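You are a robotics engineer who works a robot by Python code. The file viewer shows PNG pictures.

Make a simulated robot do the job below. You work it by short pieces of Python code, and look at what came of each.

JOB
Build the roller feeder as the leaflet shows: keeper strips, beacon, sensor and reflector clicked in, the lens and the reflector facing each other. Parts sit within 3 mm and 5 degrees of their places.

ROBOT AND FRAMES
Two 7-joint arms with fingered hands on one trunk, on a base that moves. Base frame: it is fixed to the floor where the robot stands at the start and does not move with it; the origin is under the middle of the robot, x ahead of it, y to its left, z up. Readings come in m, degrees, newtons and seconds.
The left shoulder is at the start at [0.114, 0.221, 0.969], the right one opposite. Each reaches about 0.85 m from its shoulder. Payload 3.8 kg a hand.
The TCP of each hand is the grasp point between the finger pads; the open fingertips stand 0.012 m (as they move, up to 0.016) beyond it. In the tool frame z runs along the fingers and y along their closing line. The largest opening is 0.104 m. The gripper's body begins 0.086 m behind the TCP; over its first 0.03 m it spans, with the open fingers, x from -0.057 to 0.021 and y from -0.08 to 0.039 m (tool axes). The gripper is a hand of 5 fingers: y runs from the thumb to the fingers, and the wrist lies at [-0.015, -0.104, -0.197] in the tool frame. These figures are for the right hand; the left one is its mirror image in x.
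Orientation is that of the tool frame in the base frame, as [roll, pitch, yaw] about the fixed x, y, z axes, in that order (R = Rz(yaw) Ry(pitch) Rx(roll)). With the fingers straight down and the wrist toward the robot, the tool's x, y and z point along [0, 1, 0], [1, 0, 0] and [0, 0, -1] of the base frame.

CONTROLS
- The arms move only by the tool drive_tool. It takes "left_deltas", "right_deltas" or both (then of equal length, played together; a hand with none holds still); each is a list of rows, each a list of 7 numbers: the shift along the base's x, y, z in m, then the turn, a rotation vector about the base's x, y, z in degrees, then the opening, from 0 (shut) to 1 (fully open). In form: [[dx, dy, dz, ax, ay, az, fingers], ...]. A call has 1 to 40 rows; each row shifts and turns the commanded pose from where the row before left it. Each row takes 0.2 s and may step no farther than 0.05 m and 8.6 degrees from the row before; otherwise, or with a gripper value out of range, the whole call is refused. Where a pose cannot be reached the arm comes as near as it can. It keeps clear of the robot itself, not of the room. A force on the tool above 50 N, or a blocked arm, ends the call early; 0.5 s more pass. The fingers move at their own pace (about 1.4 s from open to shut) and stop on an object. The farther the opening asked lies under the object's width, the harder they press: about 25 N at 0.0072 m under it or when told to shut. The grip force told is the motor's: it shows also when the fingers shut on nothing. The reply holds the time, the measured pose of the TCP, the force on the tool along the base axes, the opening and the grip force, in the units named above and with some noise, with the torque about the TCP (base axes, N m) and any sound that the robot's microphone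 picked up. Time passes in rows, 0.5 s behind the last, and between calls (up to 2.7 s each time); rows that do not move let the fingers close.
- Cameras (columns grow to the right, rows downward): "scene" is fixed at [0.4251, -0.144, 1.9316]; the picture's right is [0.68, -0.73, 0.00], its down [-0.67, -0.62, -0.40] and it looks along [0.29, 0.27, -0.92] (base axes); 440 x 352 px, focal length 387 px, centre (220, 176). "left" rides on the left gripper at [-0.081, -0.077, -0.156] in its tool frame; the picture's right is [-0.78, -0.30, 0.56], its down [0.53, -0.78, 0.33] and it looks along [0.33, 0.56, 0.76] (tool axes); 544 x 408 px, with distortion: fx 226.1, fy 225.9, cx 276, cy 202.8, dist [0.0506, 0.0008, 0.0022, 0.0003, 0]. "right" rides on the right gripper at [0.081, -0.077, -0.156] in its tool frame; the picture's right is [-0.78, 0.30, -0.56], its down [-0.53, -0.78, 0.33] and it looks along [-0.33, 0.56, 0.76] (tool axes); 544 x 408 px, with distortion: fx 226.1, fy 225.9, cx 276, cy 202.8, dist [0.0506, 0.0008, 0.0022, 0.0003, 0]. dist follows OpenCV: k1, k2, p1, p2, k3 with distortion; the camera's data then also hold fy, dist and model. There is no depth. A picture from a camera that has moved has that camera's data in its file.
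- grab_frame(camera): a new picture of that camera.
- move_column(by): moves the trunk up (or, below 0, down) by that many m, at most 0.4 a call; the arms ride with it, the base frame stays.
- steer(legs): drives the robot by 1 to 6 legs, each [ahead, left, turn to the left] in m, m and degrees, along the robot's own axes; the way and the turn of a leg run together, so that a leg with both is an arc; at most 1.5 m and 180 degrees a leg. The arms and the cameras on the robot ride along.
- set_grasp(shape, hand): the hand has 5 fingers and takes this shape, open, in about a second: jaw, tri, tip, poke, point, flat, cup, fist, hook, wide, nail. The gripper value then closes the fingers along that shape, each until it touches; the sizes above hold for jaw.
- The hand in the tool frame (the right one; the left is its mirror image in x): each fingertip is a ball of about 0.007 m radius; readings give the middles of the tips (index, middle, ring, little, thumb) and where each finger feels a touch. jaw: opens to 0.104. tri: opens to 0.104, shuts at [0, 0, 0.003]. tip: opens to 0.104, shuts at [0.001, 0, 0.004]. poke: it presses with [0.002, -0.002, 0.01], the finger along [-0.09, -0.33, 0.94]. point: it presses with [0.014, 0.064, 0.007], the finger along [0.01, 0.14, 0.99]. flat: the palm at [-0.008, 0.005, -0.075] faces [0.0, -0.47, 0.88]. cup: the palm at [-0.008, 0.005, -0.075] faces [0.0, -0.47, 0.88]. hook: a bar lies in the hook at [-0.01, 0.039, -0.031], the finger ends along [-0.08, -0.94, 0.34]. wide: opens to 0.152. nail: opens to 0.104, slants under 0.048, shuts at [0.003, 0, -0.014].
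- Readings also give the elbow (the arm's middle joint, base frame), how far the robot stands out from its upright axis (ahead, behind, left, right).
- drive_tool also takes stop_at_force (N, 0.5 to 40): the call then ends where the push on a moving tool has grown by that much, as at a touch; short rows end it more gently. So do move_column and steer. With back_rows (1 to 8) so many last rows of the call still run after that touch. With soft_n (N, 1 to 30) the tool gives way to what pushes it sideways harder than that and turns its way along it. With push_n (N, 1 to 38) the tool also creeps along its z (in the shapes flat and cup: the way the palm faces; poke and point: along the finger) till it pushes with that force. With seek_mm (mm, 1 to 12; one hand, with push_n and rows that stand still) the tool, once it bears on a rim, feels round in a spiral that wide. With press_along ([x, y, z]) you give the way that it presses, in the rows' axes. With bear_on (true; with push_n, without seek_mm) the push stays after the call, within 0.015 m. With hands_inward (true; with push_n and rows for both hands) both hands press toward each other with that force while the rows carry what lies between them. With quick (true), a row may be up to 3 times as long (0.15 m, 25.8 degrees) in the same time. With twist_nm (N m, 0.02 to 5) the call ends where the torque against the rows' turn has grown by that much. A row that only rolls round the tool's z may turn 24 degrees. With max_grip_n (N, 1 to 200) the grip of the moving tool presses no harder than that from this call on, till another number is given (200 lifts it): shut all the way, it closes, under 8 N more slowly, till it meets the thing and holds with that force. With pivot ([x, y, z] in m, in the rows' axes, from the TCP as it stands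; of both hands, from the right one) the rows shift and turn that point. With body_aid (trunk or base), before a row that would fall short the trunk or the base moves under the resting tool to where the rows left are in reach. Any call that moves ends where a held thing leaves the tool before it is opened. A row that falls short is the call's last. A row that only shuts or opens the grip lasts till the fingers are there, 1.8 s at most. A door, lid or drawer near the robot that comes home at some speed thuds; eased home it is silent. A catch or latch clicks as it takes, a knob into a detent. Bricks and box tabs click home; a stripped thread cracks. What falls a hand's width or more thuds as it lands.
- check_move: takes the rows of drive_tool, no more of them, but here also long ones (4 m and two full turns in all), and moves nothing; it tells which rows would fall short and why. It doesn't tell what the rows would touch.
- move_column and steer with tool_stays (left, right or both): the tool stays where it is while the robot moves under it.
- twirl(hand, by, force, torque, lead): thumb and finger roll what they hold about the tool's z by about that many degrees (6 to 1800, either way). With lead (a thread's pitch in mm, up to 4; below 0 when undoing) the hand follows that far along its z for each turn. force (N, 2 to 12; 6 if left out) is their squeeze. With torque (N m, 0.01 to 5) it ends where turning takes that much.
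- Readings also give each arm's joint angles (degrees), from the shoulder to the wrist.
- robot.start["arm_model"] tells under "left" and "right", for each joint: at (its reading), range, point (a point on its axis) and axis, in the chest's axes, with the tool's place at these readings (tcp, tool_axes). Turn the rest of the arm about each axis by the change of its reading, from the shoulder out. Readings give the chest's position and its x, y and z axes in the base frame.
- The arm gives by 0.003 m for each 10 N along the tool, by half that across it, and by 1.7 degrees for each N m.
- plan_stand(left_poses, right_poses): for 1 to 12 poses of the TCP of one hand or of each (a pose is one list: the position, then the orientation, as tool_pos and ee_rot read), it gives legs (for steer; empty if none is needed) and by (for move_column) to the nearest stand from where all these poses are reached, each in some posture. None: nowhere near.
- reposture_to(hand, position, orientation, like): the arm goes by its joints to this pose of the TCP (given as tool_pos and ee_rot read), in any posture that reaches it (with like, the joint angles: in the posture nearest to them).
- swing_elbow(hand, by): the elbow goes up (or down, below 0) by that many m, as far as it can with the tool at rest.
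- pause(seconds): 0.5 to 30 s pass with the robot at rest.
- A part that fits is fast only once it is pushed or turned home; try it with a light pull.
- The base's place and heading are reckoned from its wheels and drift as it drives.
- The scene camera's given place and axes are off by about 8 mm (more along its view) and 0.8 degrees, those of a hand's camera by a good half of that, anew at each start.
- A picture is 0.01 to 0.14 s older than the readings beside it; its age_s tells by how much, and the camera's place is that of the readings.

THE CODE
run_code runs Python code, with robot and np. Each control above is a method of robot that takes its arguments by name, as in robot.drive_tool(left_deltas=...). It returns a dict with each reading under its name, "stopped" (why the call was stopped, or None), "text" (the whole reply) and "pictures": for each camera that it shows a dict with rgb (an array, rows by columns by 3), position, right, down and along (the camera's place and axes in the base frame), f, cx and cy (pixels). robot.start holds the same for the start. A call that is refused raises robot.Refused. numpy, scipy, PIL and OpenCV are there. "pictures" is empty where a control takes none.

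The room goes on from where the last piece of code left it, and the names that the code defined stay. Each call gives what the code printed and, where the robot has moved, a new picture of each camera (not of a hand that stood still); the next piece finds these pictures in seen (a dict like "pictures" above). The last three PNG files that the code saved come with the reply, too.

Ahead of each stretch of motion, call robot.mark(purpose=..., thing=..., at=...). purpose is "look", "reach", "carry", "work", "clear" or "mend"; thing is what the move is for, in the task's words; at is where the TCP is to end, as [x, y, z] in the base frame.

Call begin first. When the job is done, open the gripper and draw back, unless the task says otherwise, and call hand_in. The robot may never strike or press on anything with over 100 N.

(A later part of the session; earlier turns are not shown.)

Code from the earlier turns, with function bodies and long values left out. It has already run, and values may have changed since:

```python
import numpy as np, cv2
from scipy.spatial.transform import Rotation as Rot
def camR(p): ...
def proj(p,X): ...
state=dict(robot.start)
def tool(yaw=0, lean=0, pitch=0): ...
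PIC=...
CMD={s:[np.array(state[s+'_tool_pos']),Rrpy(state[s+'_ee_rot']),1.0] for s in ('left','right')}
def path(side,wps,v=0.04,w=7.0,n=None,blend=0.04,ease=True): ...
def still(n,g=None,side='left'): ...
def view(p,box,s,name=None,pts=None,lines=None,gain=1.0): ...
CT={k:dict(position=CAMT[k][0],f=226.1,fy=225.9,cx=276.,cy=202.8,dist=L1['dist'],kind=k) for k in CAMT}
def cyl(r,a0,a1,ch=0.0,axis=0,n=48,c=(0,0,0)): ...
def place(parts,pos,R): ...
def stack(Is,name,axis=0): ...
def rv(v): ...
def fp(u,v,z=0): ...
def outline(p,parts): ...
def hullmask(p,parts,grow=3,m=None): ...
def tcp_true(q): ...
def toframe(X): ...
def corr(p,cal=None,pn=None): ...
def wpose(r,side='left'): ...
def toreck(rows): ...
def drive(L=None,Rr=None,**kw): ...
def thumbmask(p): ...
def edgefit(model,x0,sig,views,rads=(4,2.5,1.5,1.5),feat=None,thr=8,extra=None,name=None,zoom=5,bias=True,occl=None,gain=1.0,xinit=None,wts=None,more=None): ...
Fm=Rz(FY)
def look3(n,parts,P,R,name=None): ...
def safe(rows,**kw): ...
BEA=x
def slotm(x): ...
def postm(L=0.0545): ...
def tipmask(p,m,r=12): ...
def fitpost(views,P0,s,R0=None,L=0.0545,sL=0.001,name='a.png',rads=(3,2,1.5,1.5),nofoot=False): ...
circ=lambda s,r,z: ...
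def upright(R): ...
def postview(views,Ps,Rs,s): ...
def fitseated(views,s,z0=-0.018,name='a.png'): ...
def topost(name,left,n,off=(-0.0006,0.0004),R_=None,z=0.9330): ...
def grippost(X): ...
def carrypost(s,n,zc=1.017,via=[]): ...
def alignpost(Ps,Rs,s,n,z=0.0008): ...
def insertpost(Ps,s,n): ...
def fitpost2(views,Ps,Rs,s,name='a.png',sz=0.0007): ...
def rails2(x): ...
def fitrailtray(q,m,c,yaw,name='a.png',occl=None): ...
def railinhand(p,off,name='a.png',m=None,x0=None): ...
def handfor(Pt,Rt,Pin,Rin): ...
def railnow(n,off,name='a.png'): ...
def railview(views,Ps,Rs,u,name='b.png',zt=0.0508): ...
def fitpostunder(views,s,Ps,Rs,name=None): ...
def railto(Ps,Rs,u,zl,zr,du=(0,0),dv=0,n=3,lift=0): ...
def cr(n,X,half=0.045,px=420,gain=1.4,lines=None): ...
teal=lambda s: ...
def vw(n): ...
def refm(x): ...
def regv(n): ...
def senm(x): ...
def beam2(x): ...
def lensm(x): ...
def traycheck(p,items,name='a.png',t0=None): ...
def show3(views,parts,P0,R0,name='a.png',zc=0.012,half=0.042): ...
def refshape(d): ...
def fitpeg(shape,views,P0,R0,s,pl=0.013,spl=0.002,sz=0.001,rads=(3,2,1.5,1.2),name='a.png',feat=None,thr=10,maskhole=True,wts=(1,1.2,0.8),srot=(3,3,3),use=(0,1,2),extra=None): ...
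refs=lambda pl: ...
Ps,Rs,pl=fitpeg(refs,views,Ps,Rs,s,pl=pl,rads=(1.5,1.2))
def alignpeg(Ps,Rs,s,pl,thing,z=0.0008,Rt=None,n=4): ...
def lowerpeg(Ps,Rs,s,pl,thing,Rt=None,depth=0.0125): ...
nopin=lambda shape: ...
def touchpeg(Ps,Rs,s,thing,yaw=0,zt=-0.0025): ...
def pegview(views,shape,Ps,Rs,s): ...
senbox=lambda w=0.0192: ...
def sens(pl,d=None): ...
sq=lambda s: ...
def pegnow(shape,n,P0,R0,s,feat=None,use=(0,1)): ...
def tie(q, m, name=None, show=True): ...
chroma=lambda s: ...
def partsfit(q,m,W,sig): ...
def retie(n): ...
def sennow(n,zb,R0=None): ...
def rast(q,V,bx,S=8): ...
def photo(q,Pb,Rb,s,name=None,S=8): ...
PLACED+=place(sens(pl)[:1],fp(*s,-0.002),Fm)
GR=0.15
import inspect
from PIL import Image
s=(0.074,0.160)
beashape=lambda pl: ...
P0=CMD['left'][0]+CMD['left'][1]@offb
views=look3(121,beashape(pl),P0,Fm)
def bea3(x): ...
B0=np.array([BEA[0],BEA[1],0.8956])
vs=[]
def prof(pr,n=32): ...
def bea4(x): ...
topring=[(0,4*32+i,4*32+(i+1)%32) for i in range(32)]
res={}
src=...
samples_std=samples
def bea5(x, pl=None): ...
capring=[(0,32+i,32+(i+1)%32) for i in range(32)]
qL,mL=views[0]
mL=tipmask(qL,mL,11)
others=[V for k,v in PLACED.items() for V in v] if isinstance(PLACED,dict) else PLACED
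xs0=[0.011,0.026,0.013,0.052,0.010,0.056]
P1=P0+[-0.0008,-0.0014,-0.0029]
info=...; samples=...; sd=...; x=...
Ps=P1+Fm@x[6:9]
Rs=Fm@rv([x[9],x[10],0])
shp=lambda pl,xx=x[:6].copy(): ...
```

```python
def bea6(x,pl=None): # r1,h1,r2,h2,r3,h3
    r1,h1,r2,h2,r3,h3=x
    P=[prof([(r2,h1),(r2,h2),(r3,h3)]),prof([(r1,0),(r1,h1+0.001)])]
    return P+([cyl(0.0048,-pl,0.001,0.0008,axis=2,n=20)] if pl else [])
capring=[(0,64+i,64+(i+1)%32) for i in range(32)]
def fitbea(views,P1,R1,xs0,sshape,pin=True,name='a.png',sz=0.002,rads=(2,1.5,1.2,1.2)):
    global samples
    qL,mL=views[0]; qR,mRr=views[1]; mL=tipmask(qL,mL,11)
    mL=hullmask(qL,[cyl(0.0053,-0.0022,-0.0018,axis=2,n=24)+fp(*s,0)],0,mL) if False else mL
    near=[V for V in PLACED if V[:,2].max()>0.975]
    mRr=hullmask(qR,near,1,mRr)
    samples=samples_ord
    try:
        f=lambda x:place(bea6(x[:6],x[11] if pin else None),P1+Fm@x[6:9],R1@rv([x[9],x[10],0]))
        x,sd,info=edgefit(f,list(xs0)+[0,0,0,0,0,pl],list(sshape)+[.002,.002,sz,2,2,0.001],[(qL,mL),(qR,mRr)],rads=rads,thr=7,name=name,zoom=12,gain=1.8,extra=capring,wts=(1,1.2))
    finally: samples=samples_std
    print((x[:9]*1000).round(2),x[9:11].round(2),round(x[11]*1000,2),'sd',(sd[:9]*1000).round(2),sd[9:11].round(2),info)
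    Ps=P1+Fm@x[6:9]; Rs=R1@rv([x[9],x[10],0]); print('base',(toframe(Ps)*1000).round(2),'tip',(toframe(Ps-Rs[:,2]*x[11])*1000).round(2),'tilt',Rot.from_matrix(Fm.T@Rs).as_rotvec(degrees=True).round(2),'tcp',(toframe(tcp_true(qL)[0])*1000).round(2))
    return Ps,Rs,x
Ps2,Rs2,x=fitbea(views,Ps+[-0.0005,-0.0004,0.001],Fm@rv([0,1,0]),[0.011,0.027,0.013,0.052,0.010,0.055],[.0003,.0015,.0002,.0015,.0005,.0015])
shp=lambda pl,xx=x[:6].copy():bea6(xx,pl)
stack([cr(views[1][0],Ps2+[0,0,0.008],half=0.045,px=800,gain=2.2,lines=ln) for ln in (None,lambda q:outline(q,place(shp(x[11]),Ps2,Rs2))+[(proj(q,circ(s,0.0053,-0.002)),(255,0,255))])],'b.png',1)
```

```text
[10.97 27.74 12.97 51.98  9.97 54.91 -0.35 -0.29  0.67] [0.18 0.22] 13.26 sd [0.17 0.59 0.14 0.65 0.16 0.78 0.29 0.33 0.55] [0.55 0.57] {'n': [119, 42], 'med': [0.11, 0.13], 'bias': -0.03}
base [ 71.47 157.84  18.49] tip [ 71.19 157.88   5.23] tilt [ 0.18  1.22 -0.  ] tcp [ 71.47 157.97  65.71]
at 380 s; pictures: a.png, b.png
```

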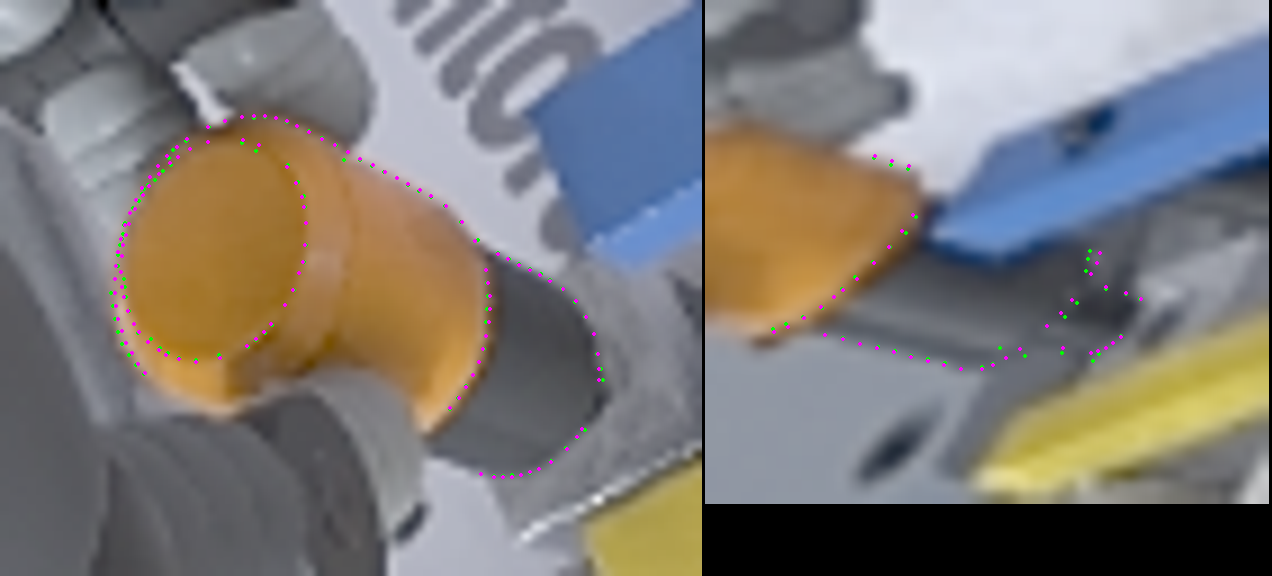

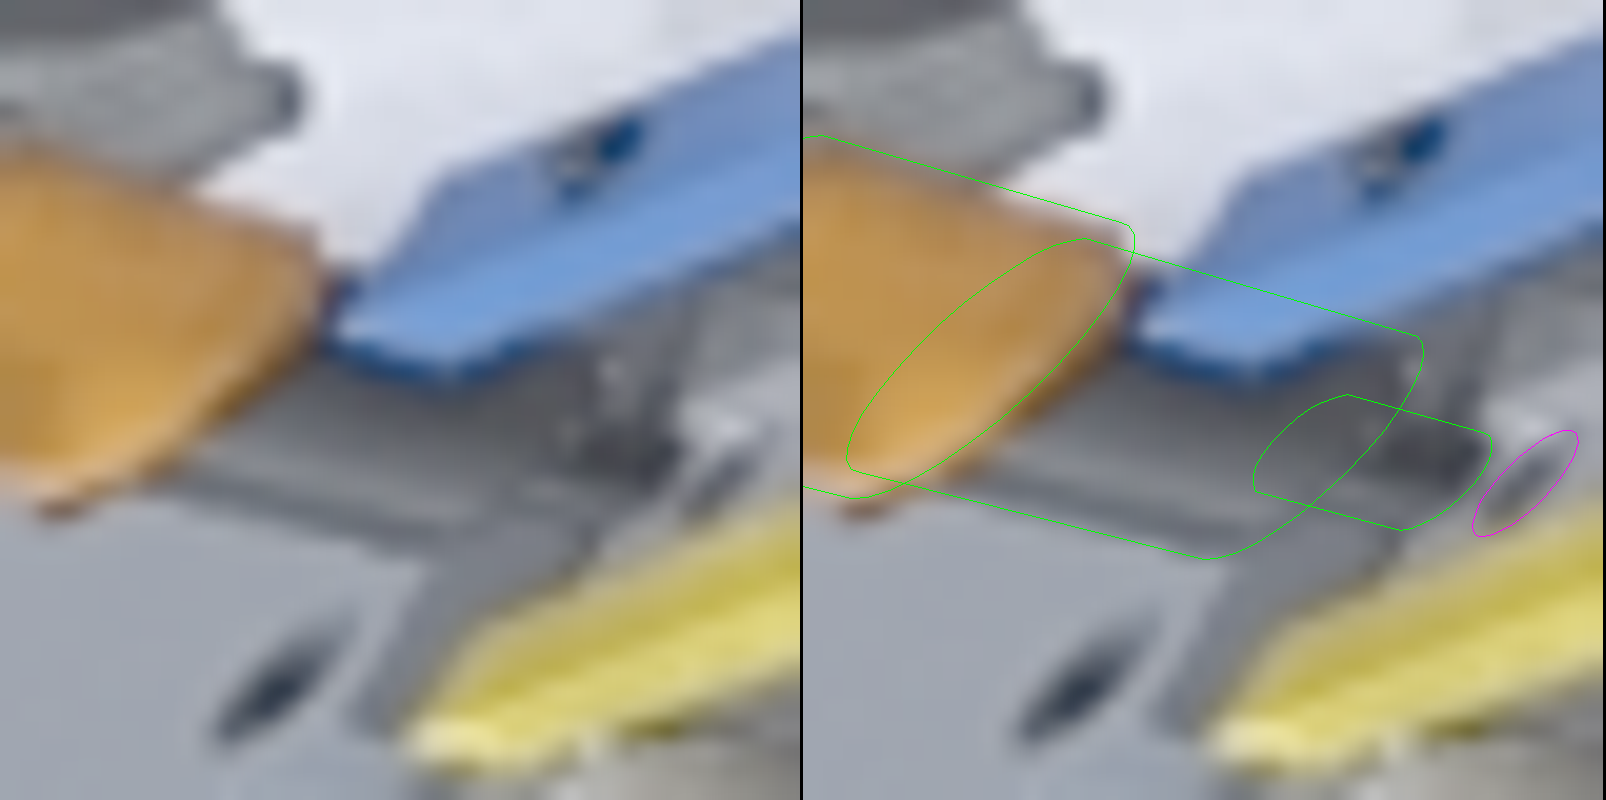

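```python
xsb=x[:6].copy(); plb=0.013
Pt,Rt=alignpeg(Ps2,Rs2,s,plb,'beacon',z=0.0015,Rt=upright(Rs2),n=4)
views=look3(122,bea6(xsb,plb),Pt,Rt)
Ps,Rs,x=fitbea(views,Pt,Rt,xsb,[.0001,.0002,.0001,.0002,.0001,.0002],pin=False,sz=0.0015,rads=(2.5,2,1.5,1.2))
shp=lambda pl:bea6(xsb,pl)
stack([cr(views[1][0],Ps+[0,0,0.008],half=0.045,px=800,gain=2.2,lines=ln) for ln in (None,lambda q:outline(q,place(shp(plb),Ps,Rs))+[(proj(q,circ(s,0.0053,-0.002)),(255,0,255))])],'b.png',1)
```

```text
t 381.2 stop None pos [ 0.766  -0.0465  0.9909] err mm [-0.8 -1.7 -2.4] [-0.1  0.1  0.1] F [-0.21, 0.02, -0.37] T [0.05, -0.03, 0.02] w 0.0184 gf 10.7 q [88, 60, -80, 109, 53, -78, 66] elb z 1.1575 base [0.1577, -0.0815, -20.0]
   {'left_touch': [[-0.0072, 0.0108, 0.0041], [0.0061, 0.0108, 0.0038], None, None, [0.0, -0.0134, 0.0033]]}
reg left mm [0.06 0.48 0.09] deg [ 0. -0. -0.] sd [0.54 0.38 0.91] n 63 med 0.56
reg right mm [-0.28 -0.23 -0.37] deg [-0.02  0.01  0.01] sd [0.56 0.65 0.68] n 142 med 0.19
reg scene mm [0. 0. 0.] deg [ 0. -0.  0.] sd [0.49 0.47 0.5 ] n 62 med 0.27
[10.95 27.79 12.95 51.96  9.92 54.9  -0.29 -0.41  0.02] [0.17 0.26] 12.72 sd [0.09 0.18 0.08 0.17 0.08 0.18 0.25 0.25 0.46] [0.3  0.34] {'n': [128, 32], 'med': [0.14, 0.17], 'bias': -0.04}
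base [ 73.71 159.59  14.52] tip [ 73.65 159.63   1.81] tilt [ 0.17  0.26 -0.  ] tcp [ 73.42 160.24  60.86]
at 381 s; pictures: scene, left, a.png, b.png
```

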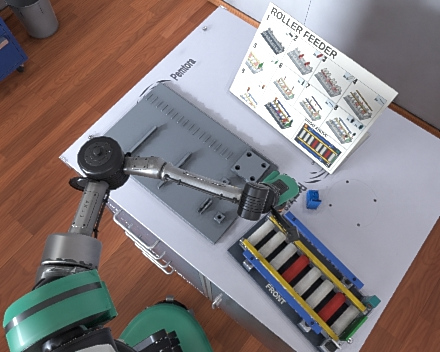

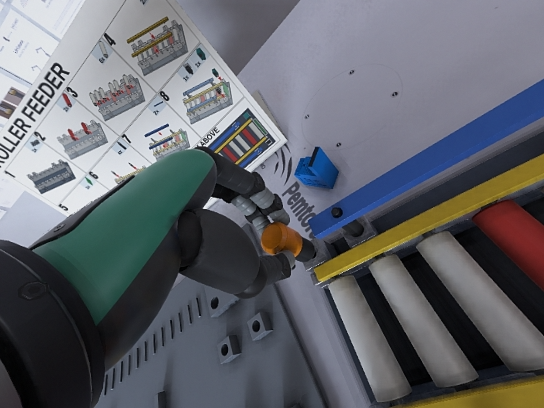

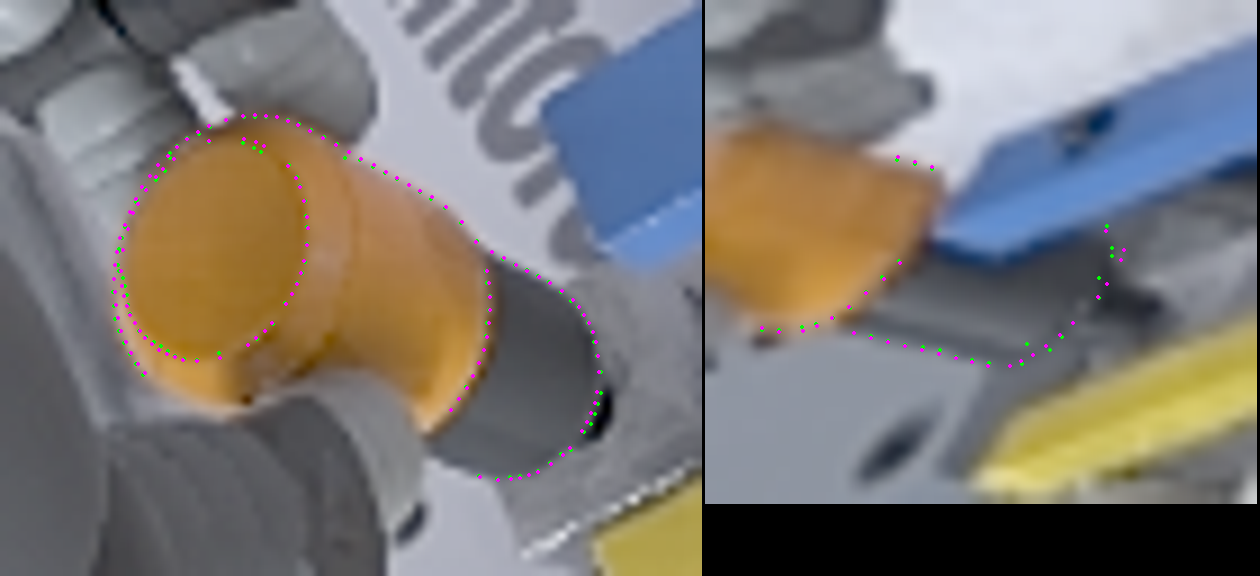

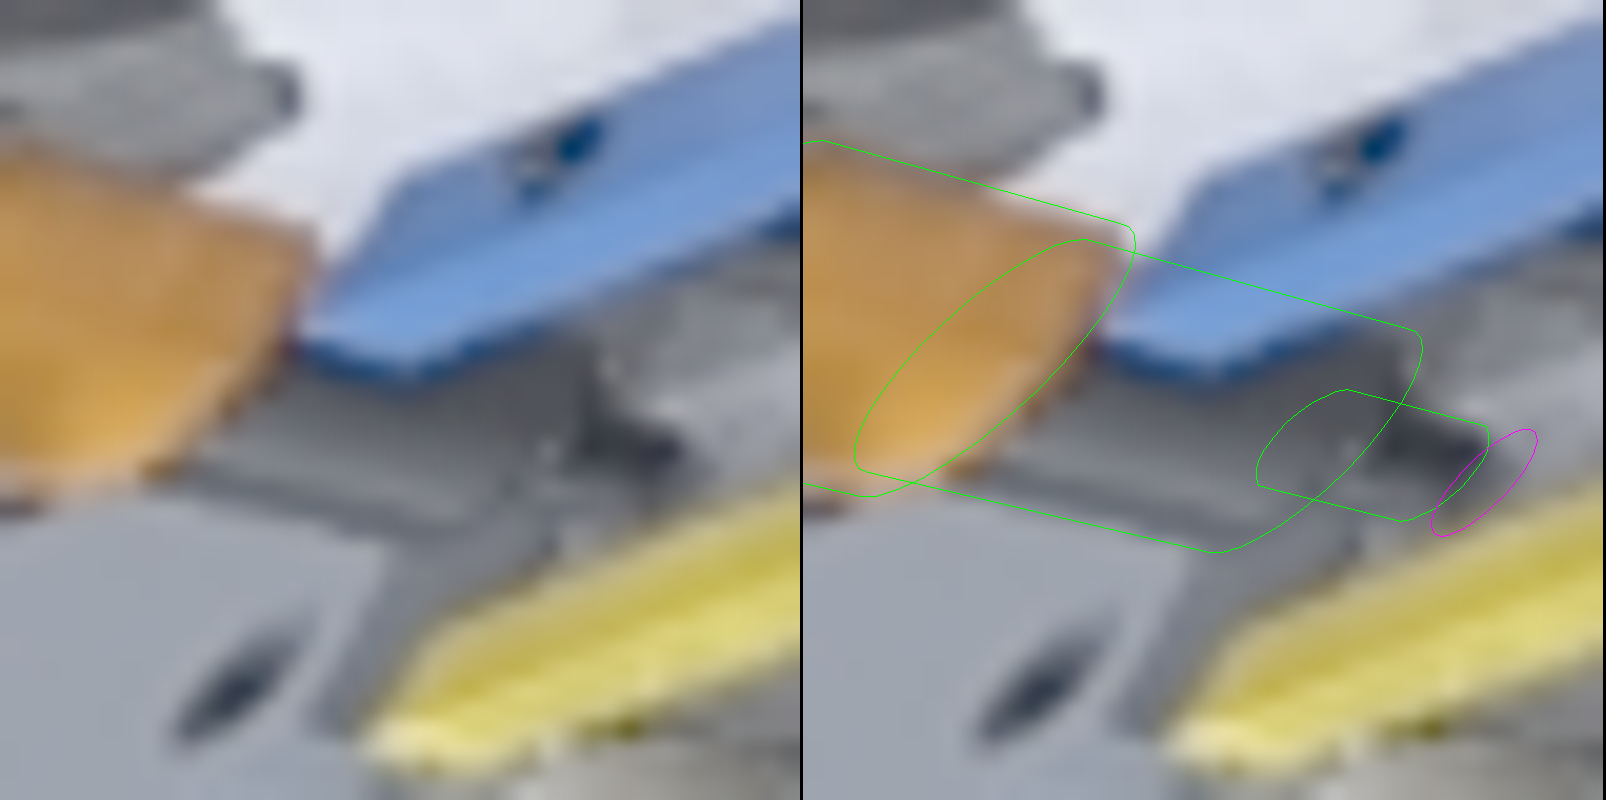

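```python
q=views[0][0]
stack([cr(q,fp(*s,0.002),half=0.018,px=700,gain=2.0,lines=ln) for ln in (None,lambda q:outline(q,place(shp(plb),Ps,Rs)[1:2])+[(proj(q,circ(s,0.0053,-0.002)),(255,0,255))])],'a.png',1)
```

```text
at 381 s; pictures: a.png
```

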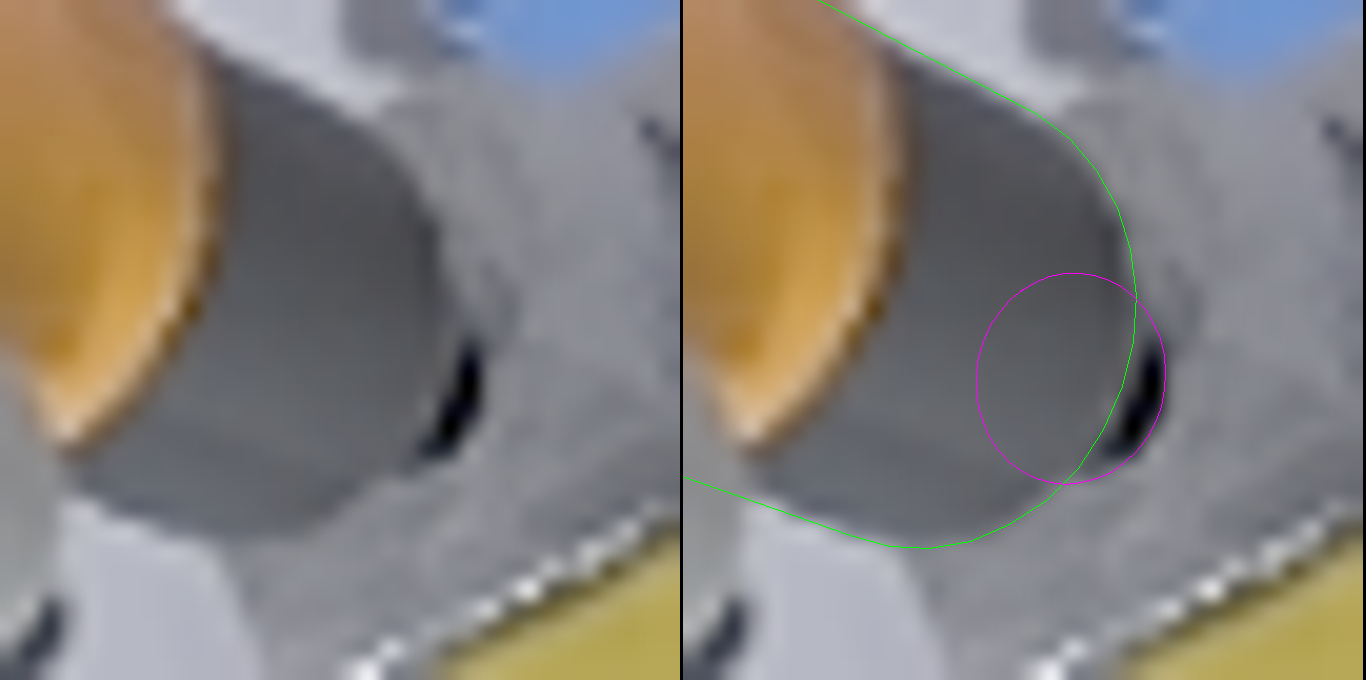

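```python
zb0=toframe(Ps)[2]; zt0=wpose(state)[0][2]
Pn=lowerpeg(Ps,Rs,s,plb,'beacon',Rt=upright(Rs),depth=0.0125)
print(state['text'][:200])
views=look3(123,bea6(xsb,plb),Pn,upright(Rs))
Ps,Rs,x=fitbea(views,Pn,upright(Rs),xsb,[.0001,.0002,.0001,.0002,.0001,.0002],pin=False,sz=0.0015,rads=(2.5,2,1.5,1.2))
```

```text
t 383.2 stop None pos [ 0.7676 -0.0452  0.9797] err mm [ 0.7 -1.  -1.1] [-0.   0.3  0.1] F [0.42, -0.25, -0.38] T [-0.03, 0.03, 0.02] w 0.0184 gf 10.7 q [87, 60, -80, 110, 52, -76, 67] elb z 1.1573 base [0.1577, -0.0815, -20.0]
   {'left_touch': [[-0.0069, 0.0112, 0.0039], [0.0062, 0.0109, 0.0041], None, None, [-0.001, -0.0132, 0.0031]]}
base z about 3.3
clock: 383.2
left_tool_pos: [0.7679, -0.0442, 0.9797]
left_ee_rot: [178.8, 0.4, 84.6]
left_wrist_force: [0.3, 1.0, -0.9]
left_mean force: [0.42, -0.25, -0.38]
left_wrist_torque: [-0.03, 0.03, 0.02]
le
reg left mm [-0.35 -0.73 -0.38] deg [-0.  0.  0.] sd [0.55 0.36 0.9 ] n 62 med 0.41
reg right mm [-0.32 -0.19 -0.36] deg [-0.02  0.02  0.01] sd [0.56 0.66 0.68] n 143 med 0.23
reg scene mm [0. 0. 0.] deg [ 0. -0.  0.] sd [0.49 0.47 0.5 ] n 62 med 0.26
[10.94 27.71 12.95 51.95  9.96 54.95 -0.17  0.   -1.36] [0.21 0.1 ] 12.72 sd [0.09 0.17 0.08 0.18 0.08 0.18 0.21 0.23 0.39] [0.29 0.31] {'n': [130, 35], 'med': [0.14, 0.2], 'bias': -0.06}
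base [ 73.83 160.     1.96] tip [ 73.81 160.05 -10.76] tilt [ 0.21  0.1  -0.  ] tcp [ 73.01 160.64  48.97]
at 383 s; pictures: scene, left, a.png
```

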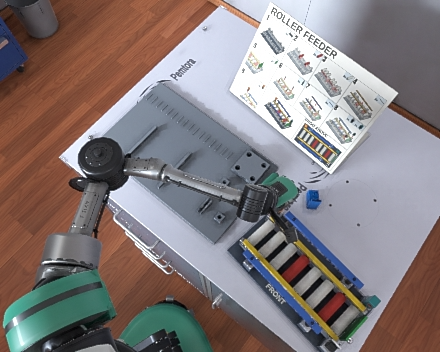

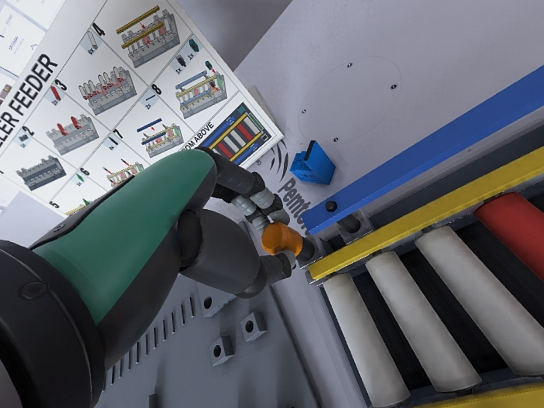

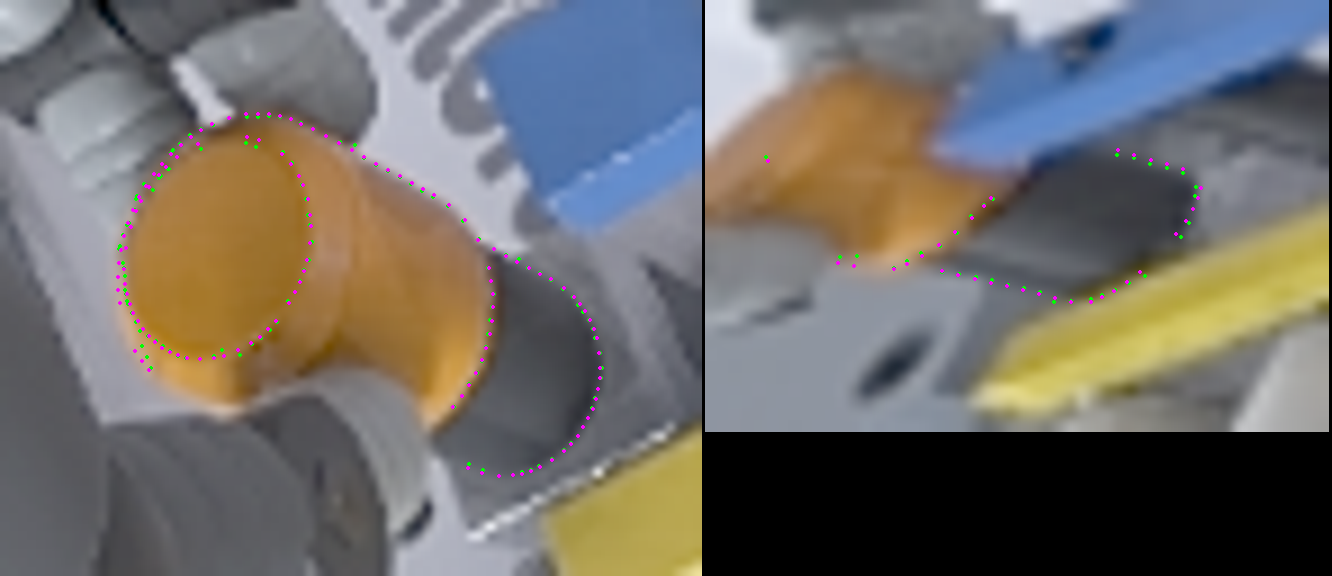

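```python
robot.mark(purpose='work',thing='beacon',at=[float(v) for v in CMD['left'][0]+[0,0,-0.0075]])
r=drive([[0,0,-0.00125,0,0,0,GR]]*6+still(3))
print([l for l in r['text'].split('\n') if 'hear' in l.lower() or 'sound' in l.lower() or 'snap' in l.lower() or 'click' in l.lower()])
Pn=fp(*s,-0.002)
views=look3(124,bea6(xsb,plb),Pn,upright(Rs))
Ps,Rs,x=fitbea(views,Pn,upright(Rs),xsb,[.0001,.0002,.0001,.0002,.0001,.0002],pin=False,sz=0.0015,rads=(2.5,2,1.5,1.2))
```

```text
t 385.5 stop None pos [ 0.7673 -0.0466  0.9745] err mm [ 0.4 -2.4  1.2] [-0.1 -0.1  0.1] F [-0.71, 0.99, 5.56] T [0.02, 0.02, 0.01] w 0.0191 gf 12.6 q [89, 60, -83, 110, 52, -75, 68] elb z 1.1586 base [0.1577, -0.0815, -20.1]
   {'left_touch': [[-0.0068, 0.0098, 0.0038], [0.0068, 0.0117, 0.0042], None, None, [0.001, -0.0132, 0.0034]], 'heard': 'snap'}
['heard: snap']
reg left mm [-0.45 -0.16 -0.25] deg [-0.  0.  0.] sd [0.55 0.38 0.9 ] n 56 med 0.42
reg right mm [-0.72  0.15 -0.34] deg [-0.01  0.03  0.03] sd [0.56 0.65 0.67] n 141 med 0.23
reg scene mm [0. 0. 0.] deg [ 0. -0.  0.] sd [0.49 0.47 0.5 ] n 62 med 0.27
[10.93 27.73 12.9  51.87  9.93 55.02  0.53  0.03  0.92] [ 0.48 -0.03] 12.72 sd [0.09 0.17 0.08 0.18 0.08 0.17 0.21 0.23 0.32] [0.27 0.29] {'n': [128, 41], 'med': [0.12, 0.19], 'bias': -0.08}
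base [ 74.53 160.03  -1.08] tip [ 74.53 160.14 -13.8 ] tilt [ 0.48 -0.03 -0.  ] tcp [ 74.45 160.65  44.09]
at 385 s; pictures: scene, left, a.png
```

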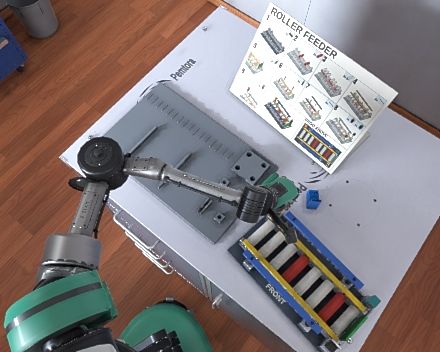

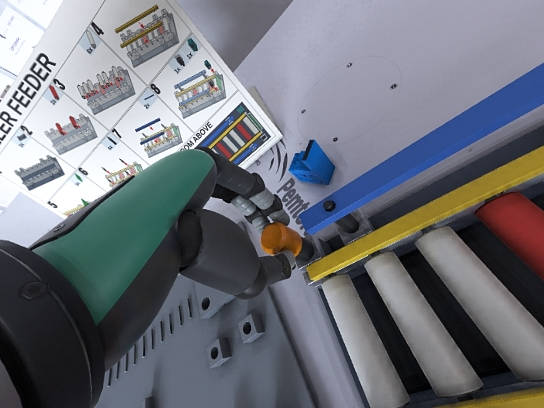

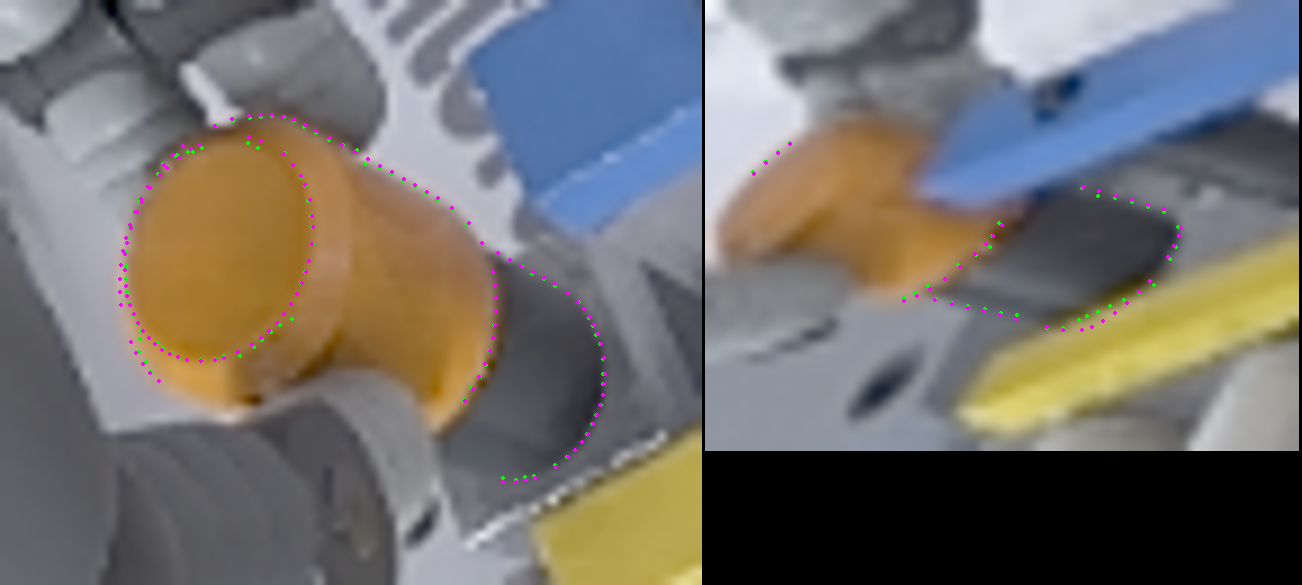

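```python
robot.mark(purpose='work',thing='beacon',at=[float(v) for v in CMD['left'][0]+[0,0,0.0052]])
r=drive([[0,0,0.0013,0,0,0,GR]]*4+still(4))
```

```text
t 387.6 stop None pos [ 0.7684 -0.0477  0.9766] err mm [ 1.5 -3.5 -1.9] [0.1 0.1 0.2] F [-0.23, -0.02, -2.64] T [-0.02, -0.04, 0.02] w 0.0167 gf 7.3 q [89, 60, -83, 110, 52, -76, 68] elb z 1.1625 base [0.1576, -0.0815, -20.0]
   {'left_touch': [[-0.0064, 0.0104, 0.0041], [0.0063, 0.01, 0.0038], None, None, [0.0005, -0.0141, 0.0035]]}
at 388 s; pictures: scene
```

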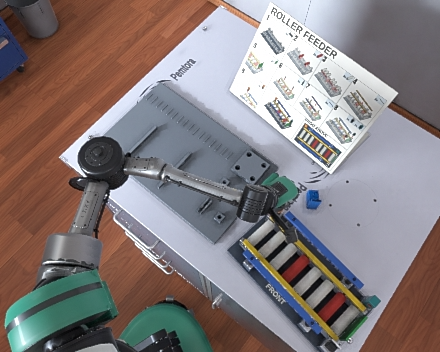

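```python
views=look3(125,bea6(xsb,plb),Pn,upright(Rs))
Ps,Rs,x=fitbea(views,Pn,upright(Rs),xsb,[.0001,.0002,.0001,.0002,.0001,.0002],pin=False,sz=0.0015,rads=(2.5,2,1.5,1.2))
print(state['left_fingertips'])
for tgt in ([0.60,0.10,1.13],[0.66,0.10,1.12],[0.62,0.20,1.12],[0.68,0.05,1.12]):
    rows=path('left',[(CMD['left'][0]+[0,0,0.09],CMD['left'][1],0.34),(tgt,tool(-15,0),1.0)])
    print(tgt,len(rows),robot.check_move(left_deltas=toreck(rows))['text'][:120])
```

```text
reg left mm [-0.35 -0.99 -0.38] deg [-0.  0.  0.] sd [0.62 0.38 0.93] n 59 med 0.42
reg right mm [ 0.19 -0.06  0.06] deg [ 0.   -0.01 -0.  ] sd [0.54 0.65 0.68] n 139 med 0.19
reg scene mm [0. 0. 0.] deg [ 0. -0.  0.] sd [0.49 0.47 0.5 ] n 62 med 0.25
[10.94 27.66 12.97 51.98 10.02 55.01  0.68  0.5  -0.14] [-0.13  0.25] 12.72 sd [0.09 0.18 0.08 0.17 0.08 0.18 0.22 0.24 0.38] [0.31 0.32] {'n': [131, 40], 'med': [0.14, 0.25], 'bias': -0.08}
base [ 74.68 160.5   -2.14] tip [ 74.62 160.47 -14.86] tilt [-0.13  0.25 -0.  ] tcp [ 73.8  160.65  46.7 ]
[[-0.0092, 0.0141, 0.004], [0.0091, 0.0134, 0.0039], [0.024, -0.0036, -0.0655], [0.037, -0.0064, -0.07], [0.0008, -0.0187, 0.0032]]
[0.6, 0.1, 1.13] 10 every row is in reach
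left fingertips at the last pose, as now bent (base frame): [[0.611, 0.086, 1.125], [0.616, 0.104,
[0.66, 0.1, 1.12] 9 every row is in reach
left fingertips at the last pose, as now bent (base frame): [[0.671, 0.087, 1.115], [0.676, 0.104,
[0.62, 0.2, 1.12] 12 every row is in reach
left fingertips at the last pose, as now bent (base frame): [[0.631, 0.187, 1.115], [0.636, 0.204,
[0.68, 0.05, 1.12] 8 every row is in reach
left fingertips at the last pose, as now bent (base frame): [[0.691, 0.037, 1.115], [0.696, 0.054,
at 388 s; pictures: scene, a.png
```

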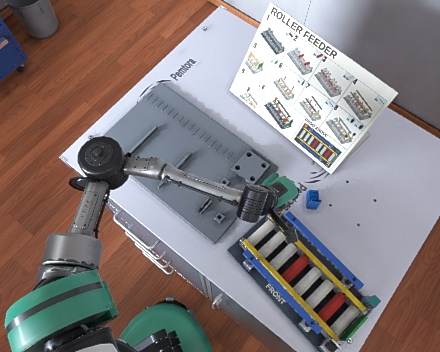

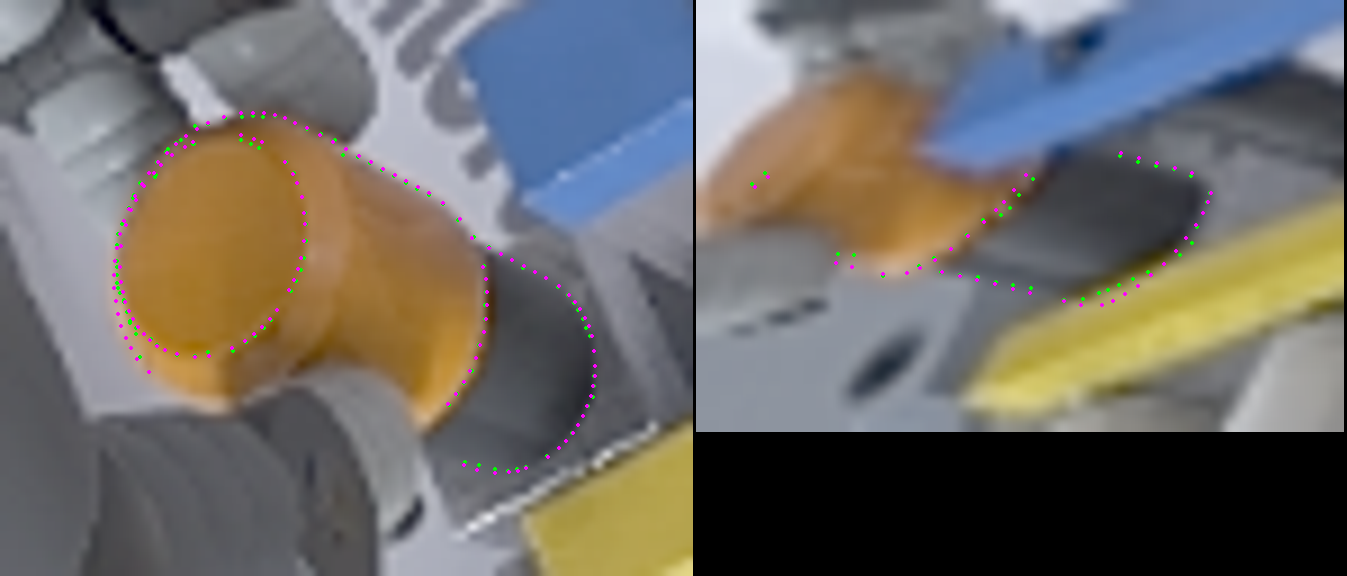

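```python
PLACED+=place(bea6(xsb),fp(*s,-0.002),Fm)
tgt=np.array([0.62,0.07,1.15]); Rg=tool(-25,0)
c=corr(CT['left']); M=camR(c)@Rg.T; qq=dict(PIC['L125']); qq.update(position=tgt+Rg@c['position'],right=M[0],down=M[1],along=M[2])
print(proj(qq,np.array([fp(u,v,0.02) for u in (-0.08,0.08) for v in (-0.19,0.17)])).round())
rows=[[0,0,-0.0012,0,0,0,GR],[0,0,0,0,0,0,0.36]]
sv=CMD['left'][:]; CMD['left']=[sv[0]+[0,0,-0.0012],sv[1],0.36]
p0=CMD['left'][0]
rows+=path('left',[(p0+[0,0,0.035],sv[1],0.38),(p0+[-0.005,0.005,0.085],sv[1],0.55),(tgt,Rg,1.0)],v=0.03,blend=0.035)
CMD['left']=sv
print(np.round(rows,3))
robot.mark(purpose='clear',thing='beacon',at=[float(v) for v in tgt])
r=safe(rows+still(1,1.0))
```

```text
[[642. -27.]
 [395. 220.]
 [473. -11.]
 [320. 169.]]
[[ 0.     0.    -0.001  0.     0.     0.     0.15 ]
 [ 0.     0.     0.     0.     0.     0.     0.36 ]
 [ 0.     0.     0.009  0.     0.     0.     0.365]
 [-0.     0.     0.019  0.     0.     0.     0.382]
 [-0.002  0.002  0.028  0.     0.     0.     0.451]
 [-0.008  0.007  0.026  0.029  0.053 -0.774  0.544]
 [-0.017  0.013  0.017  0.086  0.157 -2.285  0.62 ]
 [-0.02   0.015  0.012  0.102  0.188 -2.731  0.684]
 [-0.02   0.015  0.012  0.103  0.189 -2.738  0.747]
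 [-0.02   0.015  0.012  0.103  0.189 -2.738  0.81 ]
 [-0.02   0.015  0.012  0.103  0.189 -2.738  0.873]
 [-0.02   0.015  0.012  0.103  0.189 -2.738  0.937]
 [-0.013  0.01   0.008  0.069  0.126 -1.835  0.979]
 [-0.007  0.005  0.004  0.034  0.062 -0.904  1.   ]]
t 391.6 stop None pos [0.6204 0.0686 1.1488] err mm [ 0.4 -1.4 -1.2] [-0.1 -0.2  0.4] F [0.7, 0.8, -0.5] T [-0.01, 0.01, 0.02] w 0.0981 gf 0.2 q [105, 92, -63, 132, 92, -86, 37] elb z 1.1928 base [0.1577, -0.0815, -20.0]
at 392 s; pictures: scene, left
```

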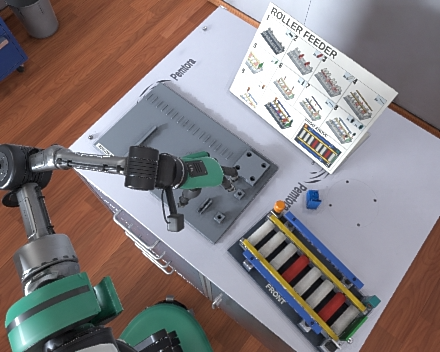

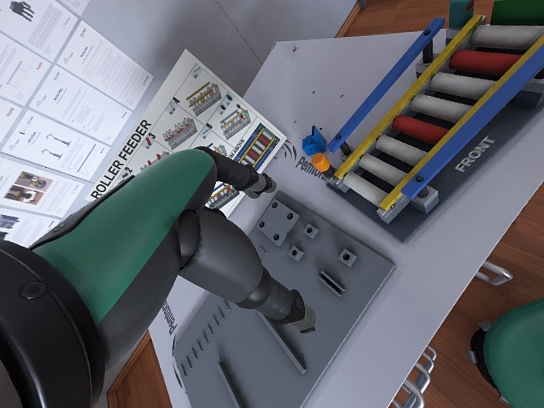

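```python
views=look3(126,[cyl(0.001,0,0.001,axis=2)],np.array([0.3,0.3,0.5]),Fm)
def boxof(q,m=10):
    uv=proj(q,np.array([fp(u,v,z) for u in (-0.1,0.1) for v in (-0.2,0.19) for z in (-0.04,0.06)])); H,W=q['rgb'].shape[:2]
    lo=np.clip(uv.min(0)-m,0,[W-1,H-1]); hi=np.clip(uv.max(0)+m,0,[W-1,H-1]); return (*lo,*hi)
for (q,m),nm in zip(views,'abc'):
    b=boxof(q); z=max(2,int(min(800/(b[2]-b[0]),900/(b[3]-b[1]))))
    stack([np.array(view(q,b,z,gain=1.4)),np.array(view(q,b,z,gain=1.4,lines=outline(q,PLACED)))],nm+'.png',1)
```

```text
reg left mm [-0.95 -1.17 -0.02] deg [-0.01  0.01 -0.02] sd [0.74 0.68 0.89] n 124 med 0.66
reg right mm [-0.26 -0.19 -0.26] deg [-0.01  0.01  0.  ] sd [0.56 0.65 0.67] n 139 med 0.16
reg scene mm [0. 0. 0.] deg [ 0. -0.  0.] sd [0.49 0.47 0.5 ] n 77 med 0.28
at 392 s; pictures: a.png, b.png, c.png
```

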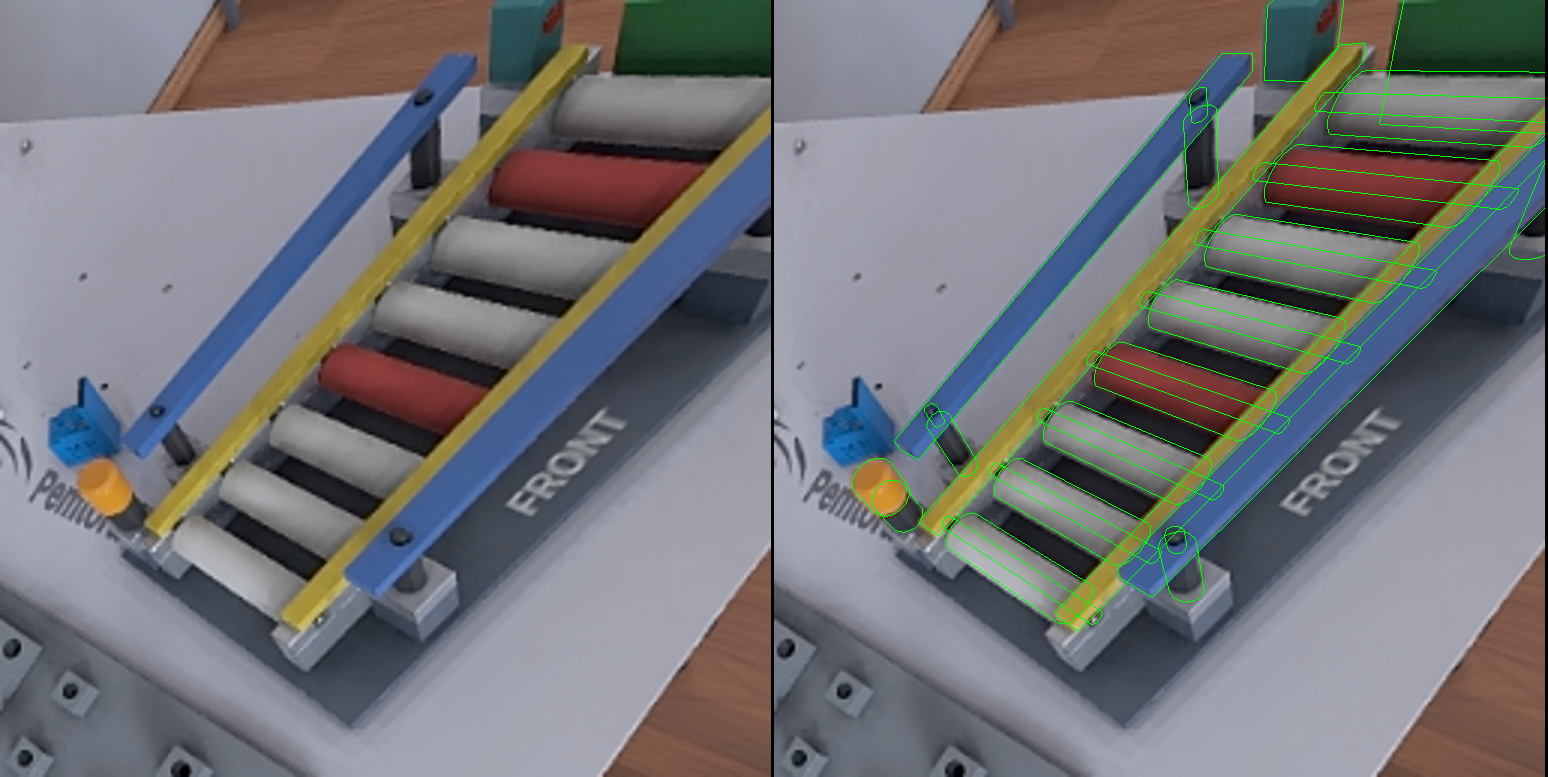

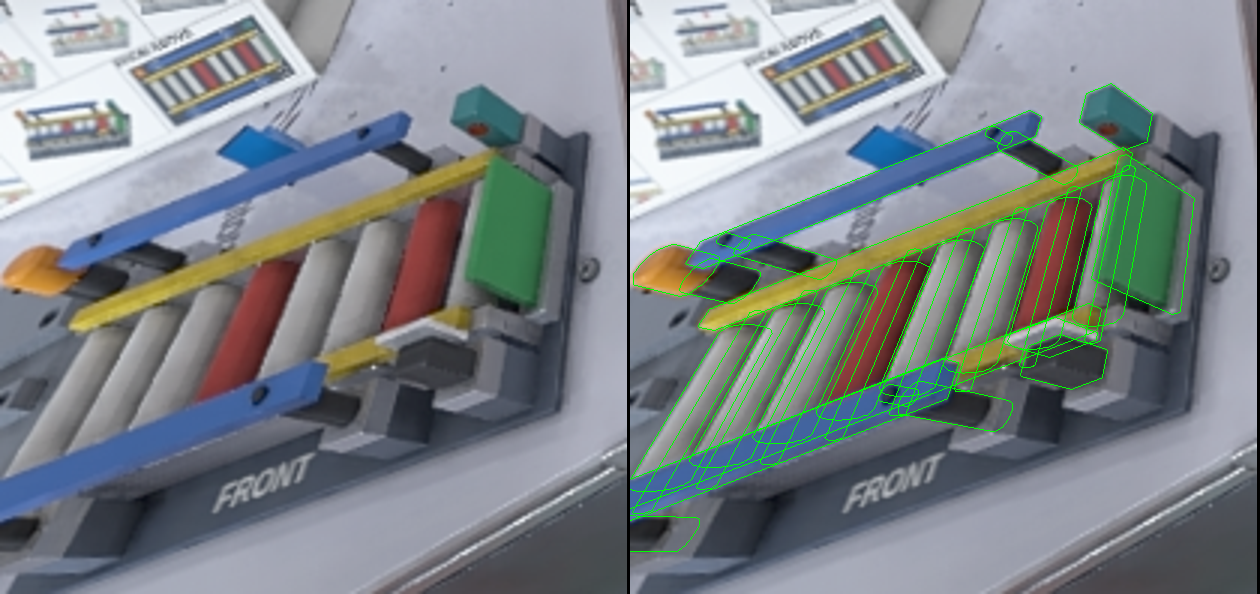

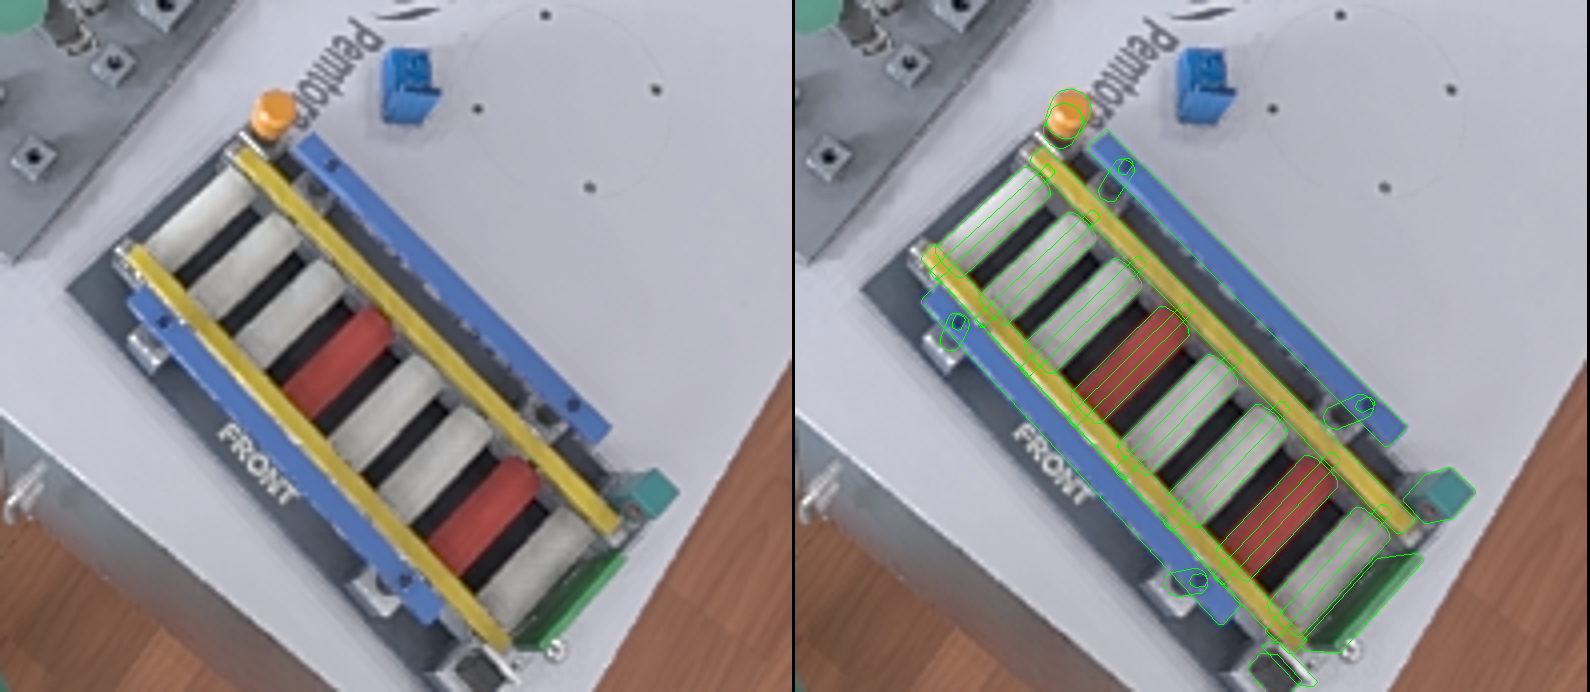

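```python
a=robot.start['pictures']['scene']['rgb']; b=PIC['S_126']['rgb']
Image.fromarray(np.hstack([a.astype('uint8'),np.clip(b,0,255).astype('uint8')])).resize((1760,704),Image.LANCZOS).save('a.png')
im=np.clip(PIC['L121']['rgb'],0,255).astype('uint8')
Image.fromarray(im[40:210,120:300]).resize((1080,1020),Image.LANCZOS).save('b.png')
im=np.clip(b,0,255).astype('uint8')
Image.fromarray(im[0:180,225:405]).rotate(42,resample=Image.BICUBIC,expand=True).resize((1200,1200),Image.LANCZOS).save('c.png')
```

```text
at 392 s; pictures: a.png, b.png, c.png
```

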